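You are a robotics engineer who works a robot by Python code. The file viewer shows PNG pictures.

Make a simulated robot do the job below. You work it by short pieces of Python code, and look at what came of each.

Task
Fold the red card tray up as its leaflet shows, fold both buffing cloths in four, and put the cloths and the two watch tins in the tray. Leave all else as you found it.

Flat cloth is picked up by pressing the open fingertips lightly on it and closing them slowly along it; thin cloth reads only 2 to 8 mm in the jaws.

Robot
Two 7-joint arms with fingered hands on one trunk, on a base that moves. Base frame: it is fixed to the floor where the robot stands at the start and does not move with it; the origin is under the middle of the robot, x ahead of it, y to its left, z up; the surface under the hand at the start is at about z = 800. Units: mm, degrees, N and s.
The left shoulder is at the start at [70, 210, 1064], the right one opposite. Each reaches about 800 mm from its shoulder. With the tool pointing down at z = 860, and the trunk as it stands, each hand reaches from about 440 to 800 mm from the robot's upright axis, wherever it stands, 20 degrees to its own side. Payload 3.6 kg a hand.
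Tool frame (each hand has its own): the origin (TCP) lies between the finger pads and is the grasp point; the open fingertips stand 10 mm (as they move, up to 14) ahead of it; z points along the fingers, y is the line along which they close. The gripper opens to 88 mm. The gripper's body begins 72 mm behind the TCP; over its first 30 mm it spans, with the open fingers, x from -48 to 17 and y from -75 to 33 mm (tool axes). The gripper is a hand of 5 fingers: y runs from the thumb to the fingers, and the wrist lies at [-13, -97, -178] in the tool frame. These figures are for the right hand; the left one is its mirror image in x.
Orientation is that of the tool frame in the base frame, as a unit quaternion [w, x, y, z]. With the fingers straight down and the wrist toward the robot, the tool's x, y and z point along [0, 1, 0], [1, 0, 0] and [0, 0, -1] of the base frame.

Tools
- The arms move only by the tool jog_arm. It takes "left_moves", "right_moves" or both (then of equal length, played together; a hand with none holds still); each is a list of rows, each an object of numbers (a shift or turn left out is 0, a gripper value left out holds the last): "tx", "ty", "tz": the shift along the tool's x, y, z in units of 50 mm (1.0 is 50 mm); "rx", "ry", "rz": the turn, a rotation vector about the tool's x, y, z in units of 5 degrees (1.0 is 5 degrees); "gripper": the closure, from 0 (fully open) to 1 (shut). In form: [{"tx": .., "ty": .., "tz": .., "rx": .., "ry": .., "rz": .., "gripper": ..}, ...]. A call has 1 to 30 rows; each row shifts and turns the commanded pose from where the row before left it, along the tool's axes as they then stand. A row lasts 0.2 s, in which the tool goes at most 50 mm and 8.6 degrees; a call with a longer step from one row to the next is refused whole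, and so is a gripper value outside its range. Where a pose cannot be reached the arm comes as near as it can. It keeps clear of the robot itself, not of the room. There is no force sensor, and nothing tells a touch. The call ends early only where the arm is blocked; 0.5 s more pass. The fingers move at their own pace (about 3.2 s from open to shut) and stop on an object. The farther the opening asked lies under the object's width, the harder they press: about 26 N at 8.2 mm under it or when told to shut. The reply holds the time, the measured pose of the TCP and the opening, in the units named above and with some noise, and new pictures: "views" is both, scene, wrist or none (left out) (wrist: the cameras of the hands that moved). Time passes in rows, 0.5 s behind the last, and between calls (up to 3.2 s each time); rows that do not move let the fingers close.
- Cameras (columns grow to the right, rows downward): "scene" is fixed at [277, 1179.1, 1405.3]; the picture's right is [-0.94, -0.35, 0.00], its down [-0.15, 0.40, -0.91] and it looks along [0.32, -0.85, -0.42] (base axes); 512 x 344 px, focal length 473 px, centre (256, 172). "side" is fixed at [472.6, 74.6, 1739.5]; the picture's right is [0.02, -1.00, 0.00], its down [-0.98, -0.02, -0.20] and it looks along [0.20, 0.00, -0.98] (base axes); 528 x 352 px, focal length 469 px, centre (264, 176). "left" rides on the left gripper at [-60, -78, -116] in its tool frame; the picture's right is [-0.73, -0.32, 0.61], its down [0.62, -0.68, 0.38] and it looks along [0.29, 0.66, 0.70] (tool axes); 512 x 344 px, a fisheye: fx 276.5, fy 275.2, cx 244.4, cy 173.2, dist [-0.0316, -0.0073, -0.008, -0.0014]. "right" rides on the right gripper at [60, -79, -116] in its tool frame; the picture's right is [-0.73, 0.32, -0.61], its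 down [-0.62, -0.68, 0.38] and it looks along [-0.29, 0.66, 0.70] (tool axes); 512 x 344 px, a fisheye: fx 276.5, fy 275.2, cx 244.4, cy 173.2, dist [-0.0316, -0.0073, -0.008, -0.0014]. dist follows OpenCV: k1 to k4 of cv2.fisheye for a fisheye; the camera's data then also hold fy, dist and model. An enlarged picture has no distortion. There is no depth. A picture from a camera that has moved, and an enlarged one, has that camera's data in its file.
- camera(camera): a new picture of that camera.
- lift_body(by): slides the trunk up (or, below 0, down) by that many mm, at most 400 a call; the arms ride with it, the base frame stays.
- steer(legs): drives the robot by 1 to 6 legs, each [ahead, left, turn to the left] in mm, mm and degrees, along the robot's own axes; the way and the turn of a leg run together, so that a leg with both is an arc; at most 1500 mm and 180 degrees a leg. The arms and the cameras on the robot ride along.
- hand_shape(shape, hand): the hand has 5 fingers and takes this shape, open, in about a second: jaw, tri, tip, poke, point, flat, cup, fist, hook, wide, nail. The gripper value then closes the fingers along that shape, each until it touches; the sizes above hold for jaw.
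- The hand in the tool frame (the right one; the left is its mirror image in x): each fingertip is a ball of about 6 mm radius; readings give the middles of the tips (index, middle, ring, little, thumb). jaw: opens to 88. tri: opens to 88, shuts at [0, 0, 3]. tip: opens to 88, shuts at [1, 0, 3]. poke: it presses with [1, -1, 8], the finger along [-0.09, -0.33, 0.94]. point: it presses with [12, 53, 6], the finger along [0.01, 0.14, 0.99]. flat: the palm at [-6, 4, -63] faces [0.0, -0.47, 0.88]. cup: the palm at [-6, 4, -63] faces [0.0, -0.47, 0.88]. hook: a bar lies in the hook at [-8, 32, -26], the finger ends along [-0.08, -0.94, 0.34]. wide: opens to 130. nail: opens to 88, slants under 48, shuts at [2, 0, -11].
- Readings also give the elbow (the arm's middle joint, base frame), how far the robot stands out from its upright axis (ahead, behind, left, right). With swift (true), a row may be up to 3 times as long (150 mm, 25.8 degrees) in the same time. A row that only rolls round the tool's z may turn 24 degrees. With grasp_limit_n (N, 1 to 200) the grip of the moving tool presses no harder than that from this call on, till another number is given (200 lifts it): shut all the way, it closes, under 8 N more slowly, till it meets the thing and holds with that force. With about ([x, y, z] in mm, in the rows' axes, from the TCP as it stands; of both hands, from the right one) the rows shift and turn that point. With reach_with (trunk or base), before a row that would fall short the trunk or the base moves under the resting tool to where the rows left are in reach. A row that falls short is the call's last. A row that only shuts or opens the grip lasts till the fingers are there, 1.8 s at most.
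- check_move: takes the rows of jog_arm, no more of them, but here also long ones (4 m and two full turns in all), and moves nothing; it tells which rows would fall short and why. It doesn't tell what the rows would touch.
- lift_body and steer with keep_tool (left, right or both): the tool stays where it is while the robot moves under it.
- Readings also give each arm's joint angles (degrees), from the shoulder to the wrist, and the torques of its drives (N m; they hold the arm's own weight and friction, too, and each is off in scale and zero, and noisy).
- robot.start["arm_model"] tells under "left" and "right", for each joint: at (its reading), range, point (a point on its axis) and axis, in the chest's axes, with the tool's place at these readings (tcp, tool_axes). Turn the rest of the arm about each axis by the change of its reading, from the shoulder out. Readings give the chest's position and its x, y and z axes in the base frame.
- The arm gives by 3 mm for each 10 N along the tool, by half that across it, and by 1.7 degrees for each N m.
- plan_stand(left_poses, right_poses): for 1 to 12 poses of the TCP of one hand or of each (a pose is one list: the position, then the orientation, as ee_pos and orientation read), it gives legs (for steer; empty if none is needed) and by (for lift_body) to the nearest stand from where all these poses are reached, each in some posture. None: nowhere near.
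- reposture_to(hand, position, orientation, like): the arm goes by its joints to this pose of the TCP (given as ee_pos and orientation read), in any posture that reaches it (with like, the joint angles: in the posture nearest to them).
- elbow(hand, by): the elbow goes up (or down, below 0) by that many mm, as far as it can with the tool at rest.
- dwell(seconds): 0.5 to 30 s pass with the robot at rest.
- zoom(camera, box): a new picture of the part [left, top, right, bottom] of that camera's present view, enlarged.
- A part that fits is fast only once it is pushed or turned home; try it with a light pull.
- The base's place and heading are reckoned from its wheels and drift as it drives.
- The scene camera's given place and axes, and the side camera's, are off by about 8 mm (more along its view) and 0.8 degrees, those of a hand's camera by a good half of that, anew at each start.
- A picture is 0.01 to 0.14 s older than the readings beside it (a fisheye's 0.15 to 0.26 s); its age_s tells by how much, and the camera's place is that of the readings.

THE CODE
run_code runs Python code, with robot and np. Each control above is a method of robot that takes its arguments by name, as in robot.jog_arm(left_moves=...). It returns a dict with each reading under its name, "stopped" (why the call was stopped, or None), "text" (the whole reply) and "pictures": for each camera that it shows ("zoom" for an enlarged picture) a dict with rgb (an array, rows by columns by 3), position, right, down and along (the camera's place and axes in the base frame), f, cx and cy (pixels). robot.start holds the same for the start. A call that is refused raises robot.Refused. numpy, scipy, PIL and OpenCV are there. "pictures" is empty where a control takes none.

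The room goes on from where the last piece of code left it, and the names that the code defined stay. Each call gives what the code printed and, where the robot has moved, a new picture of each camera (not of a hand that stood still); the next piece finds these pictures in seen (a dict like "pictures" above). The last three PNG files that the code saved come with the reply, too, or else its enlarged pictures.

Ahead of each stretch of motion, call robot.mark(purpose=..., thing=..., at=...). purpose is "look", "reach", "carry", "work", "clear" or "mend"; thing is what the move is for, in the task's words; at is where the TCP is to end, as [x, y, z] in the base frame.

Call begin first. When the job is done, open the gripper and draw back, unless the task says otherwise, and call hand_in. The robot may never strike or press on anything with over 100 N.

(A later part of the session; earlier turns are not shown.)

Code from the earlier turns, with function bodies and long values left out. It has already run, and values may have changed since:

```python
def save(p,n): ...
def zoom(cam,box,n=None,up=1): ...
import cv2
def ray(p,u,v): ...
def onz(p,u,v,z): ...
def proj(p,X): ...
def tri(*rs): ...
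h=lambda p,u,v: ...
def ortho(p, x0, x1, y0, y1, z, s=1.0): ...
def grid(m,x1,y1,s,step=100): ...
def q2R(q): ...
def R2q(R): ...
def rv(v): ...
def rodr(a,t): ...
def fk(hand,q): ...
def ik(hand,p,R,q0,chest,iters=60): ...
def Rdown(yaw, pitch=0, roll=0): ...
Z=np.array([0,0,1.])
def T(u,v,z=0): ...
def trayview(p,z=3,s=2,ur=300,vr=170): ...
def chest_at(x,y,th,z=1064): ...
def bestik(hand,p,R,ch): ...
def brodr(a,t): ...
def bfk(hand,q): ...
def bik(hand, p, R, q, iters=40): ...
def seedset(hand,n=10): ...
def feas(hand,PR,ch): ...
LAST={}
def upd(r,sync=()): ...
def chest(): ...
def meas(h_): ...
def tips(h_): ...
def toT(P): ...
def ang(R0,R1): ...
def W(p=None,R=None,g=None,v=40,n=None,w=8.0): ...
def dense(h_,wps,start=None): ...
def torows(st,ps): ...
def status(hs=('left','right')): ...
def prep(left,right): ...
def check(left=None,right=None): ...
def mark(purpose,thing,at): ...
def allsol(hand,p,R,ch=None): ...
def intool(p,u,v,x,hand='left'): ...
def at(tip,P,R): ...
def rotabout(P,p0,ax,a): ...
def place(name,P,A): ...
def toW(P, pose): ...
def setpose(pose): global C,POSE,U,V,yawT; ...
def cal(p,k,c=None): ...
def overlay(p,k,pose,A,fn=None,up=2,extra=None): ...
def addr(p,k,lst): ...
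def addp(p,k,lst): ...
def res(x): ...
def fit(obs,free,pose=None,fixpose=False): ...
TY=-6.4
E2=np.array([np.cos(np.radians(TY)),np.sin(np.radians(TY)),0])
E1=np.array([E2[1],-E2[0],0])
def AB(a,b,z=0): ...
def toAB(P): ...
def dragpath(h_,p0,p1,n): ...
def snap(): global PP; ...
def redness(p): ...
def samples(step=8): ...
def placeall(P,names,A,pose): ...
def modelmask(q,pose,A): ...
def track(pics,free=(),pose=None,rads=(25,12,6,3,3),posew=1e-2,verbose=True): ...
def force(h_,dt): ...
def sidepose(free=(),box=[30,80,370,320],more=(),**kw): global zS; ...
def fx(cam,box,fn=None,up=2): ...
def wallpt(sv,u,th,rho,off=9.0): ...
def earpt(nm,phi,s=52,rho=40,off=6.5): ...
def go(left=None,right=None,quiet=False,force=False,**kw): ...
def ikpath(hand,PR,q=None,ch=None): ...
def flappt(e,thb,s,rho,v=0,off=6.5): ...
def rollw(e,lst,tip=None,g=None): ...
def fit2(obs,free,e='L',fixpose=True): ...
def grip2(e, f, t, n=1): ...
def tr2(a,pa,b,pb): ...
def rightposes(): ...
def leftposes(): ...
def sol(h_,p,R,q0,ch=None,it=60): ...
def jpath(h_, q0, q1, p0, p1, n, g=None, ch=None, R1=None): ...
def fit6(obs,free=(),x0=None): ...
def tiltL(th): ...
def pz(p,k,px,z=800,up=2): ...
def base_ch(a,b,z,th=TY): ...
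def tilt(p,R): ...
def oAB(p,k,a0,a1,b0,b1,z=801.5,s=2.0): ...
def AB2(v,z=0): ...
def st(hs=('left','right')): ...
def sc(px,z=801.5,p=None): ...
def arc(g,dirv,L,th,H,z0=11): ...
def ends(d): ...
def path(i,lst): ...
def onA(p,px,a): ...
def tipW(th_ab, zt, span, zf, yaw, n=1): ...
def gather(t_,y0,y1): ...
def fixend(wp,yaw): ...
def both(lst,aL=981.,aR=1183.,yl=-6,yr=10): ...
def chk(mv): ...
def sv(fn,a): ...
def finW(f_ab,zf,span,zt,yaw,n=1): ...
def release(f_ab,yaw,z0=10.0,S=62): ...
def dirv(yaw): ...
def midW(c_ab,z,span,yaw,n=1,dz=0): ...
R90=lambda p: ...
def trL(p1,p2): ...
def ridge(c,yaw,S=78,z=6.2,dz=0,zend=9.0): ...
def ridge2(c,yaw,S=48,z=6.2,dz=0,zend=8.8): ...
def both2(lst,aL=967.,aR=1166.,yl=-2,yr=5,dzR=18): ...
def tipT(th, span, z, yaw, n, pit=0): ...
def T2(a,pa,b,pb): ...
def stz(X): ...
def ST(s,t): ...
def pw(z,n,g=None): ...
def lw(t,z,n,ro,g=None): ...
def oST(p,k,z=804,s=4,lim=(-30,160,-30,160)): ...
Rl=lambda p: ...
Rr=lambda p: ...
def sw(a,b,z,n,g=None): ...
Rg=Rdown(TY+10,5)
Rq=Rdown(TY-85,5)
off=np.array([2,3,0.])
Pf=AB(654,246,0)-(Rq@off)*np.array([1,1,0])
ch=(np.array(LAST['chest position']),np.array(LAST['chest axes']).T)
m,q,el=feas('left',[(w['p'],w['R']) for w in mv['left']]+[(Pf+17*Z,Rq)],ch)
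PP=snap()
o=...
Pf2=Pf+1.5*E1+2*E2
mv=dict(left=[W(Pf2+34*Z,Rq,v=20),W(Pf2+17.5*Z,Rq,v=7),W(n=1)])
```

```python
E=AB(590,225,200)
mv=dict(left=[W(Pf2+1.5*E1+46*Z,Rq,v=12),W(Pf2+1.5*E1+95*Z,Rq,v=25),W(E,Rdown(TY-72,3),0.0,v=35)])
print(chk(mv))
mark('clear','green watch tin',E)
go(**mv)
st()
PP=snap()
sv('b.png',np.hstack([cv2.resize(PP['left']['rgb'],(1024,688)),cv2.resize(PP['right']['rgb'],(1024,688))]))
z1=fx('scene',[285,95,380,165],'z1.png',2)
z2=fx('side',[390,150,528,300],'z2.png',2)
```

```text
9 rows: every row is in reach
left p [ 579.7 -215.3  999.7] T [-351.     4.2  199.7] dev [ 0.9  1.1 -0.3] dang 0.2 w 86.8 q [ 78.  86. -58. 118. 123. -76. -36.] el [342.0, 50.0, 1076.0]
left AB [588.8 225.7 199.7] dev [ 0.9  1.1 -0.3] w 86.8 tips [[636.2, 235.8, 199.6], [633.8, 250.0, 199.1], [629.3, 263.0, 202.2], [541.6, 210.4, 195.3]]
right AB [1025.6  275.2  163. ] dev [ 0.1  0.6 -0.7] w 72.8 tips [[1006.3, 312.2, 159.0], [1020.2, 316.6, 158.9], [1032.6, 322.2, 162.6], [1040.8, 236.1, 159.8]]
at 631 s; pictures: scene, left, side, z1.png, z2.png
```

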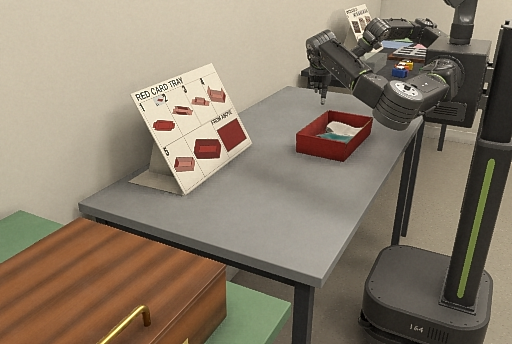

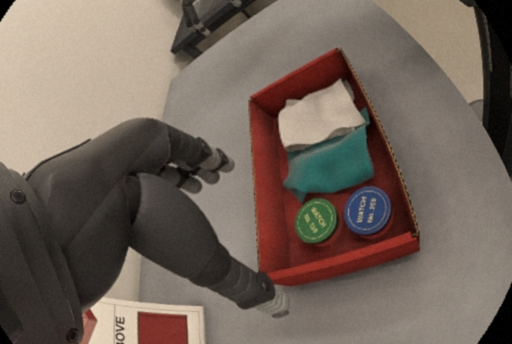

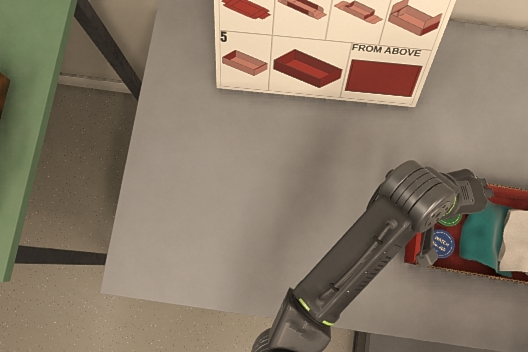

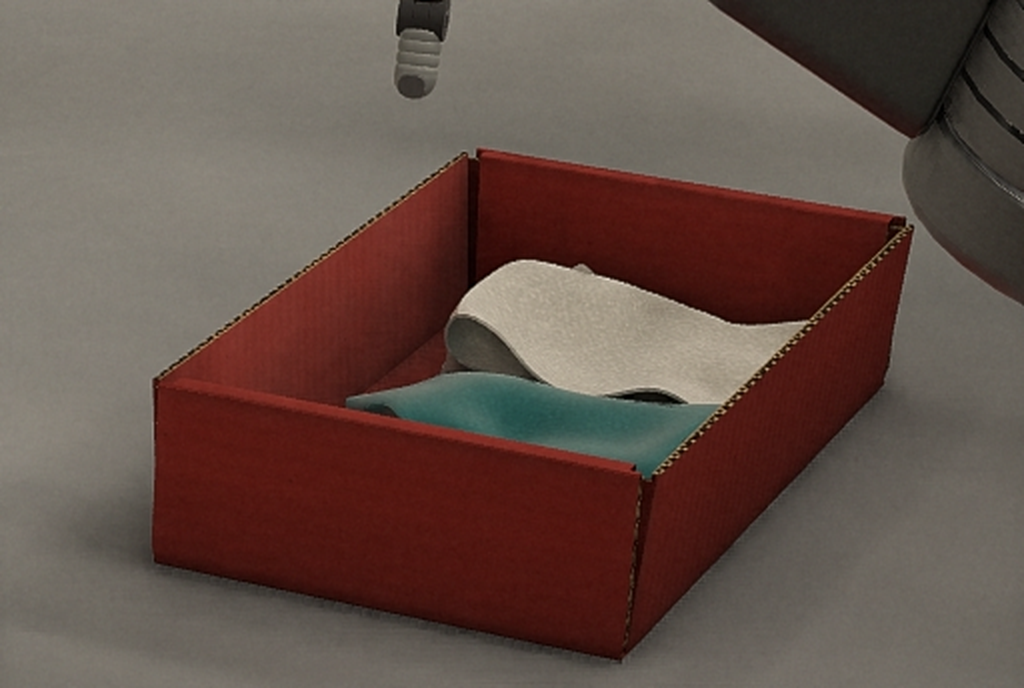

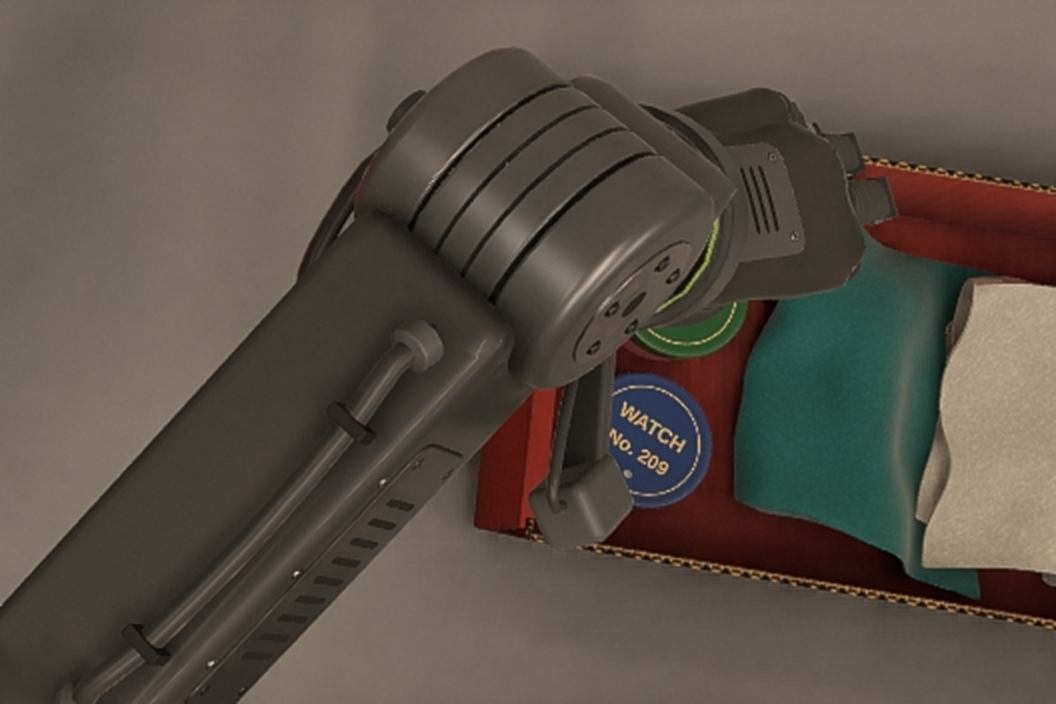

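```python
zA=zoom('left',[230,40,440,300],'zA.png',2)
zB=zoom('left',[265,70,390,205],'zB.png',2)
zC=zoom('right',[0,0,170,200],'zC.png',2)
```

```text
at 631 s; pictures: zA.png, zB.png, zC.png
```

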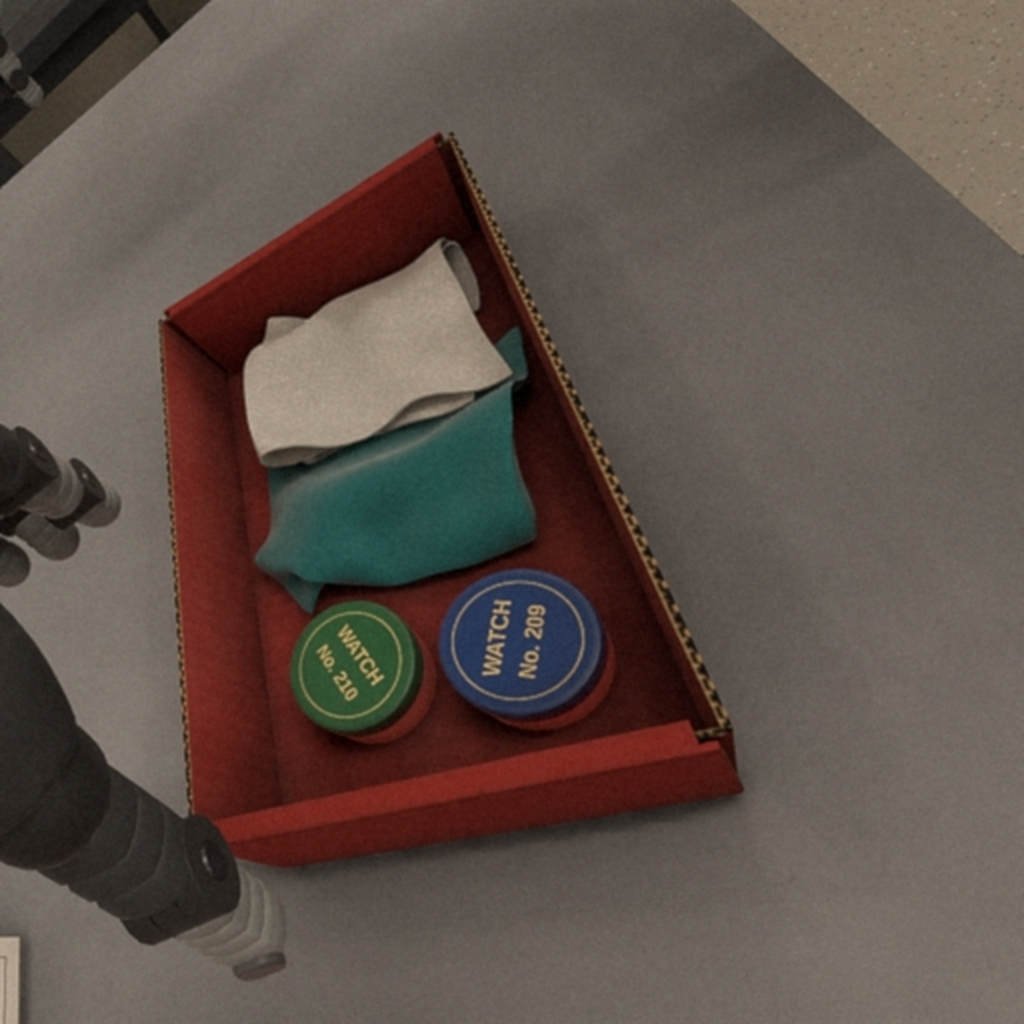

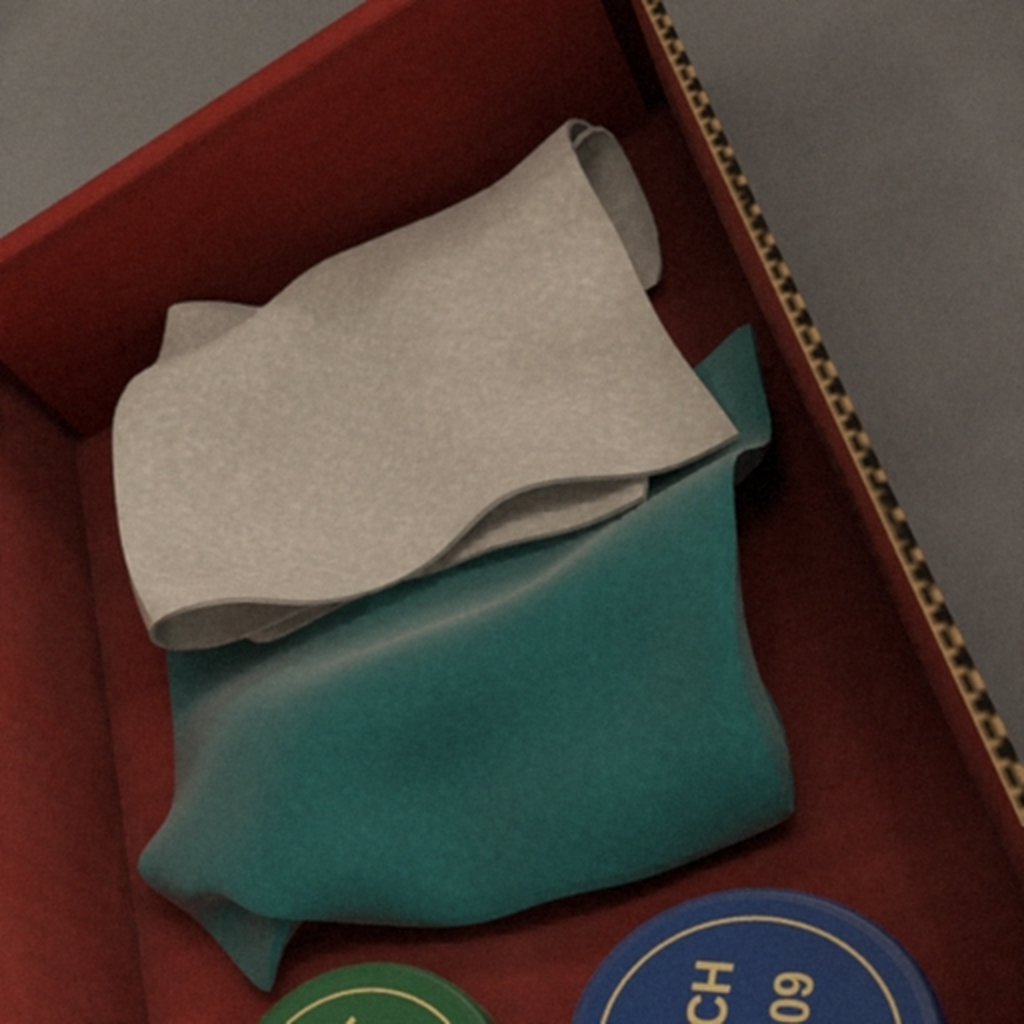

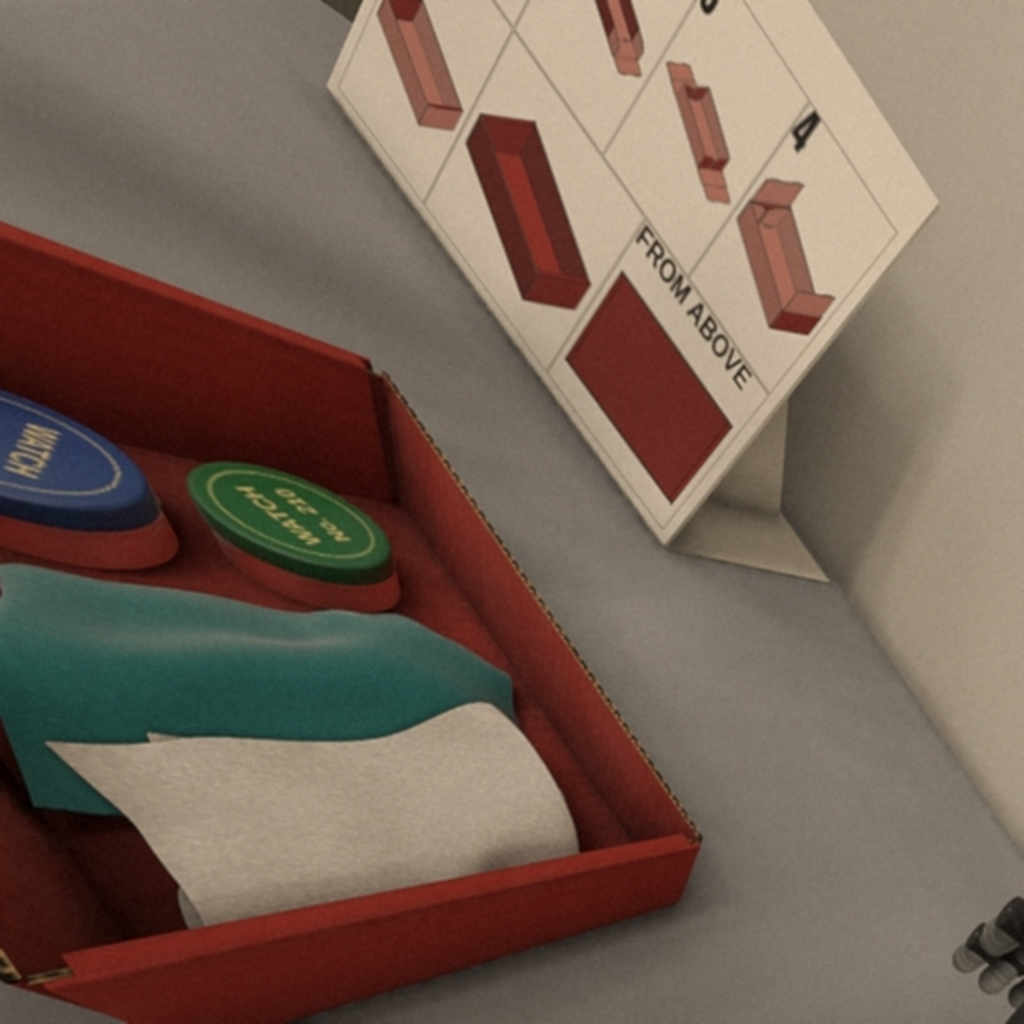

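Request:
hand_in()

```text
Handed in.
```

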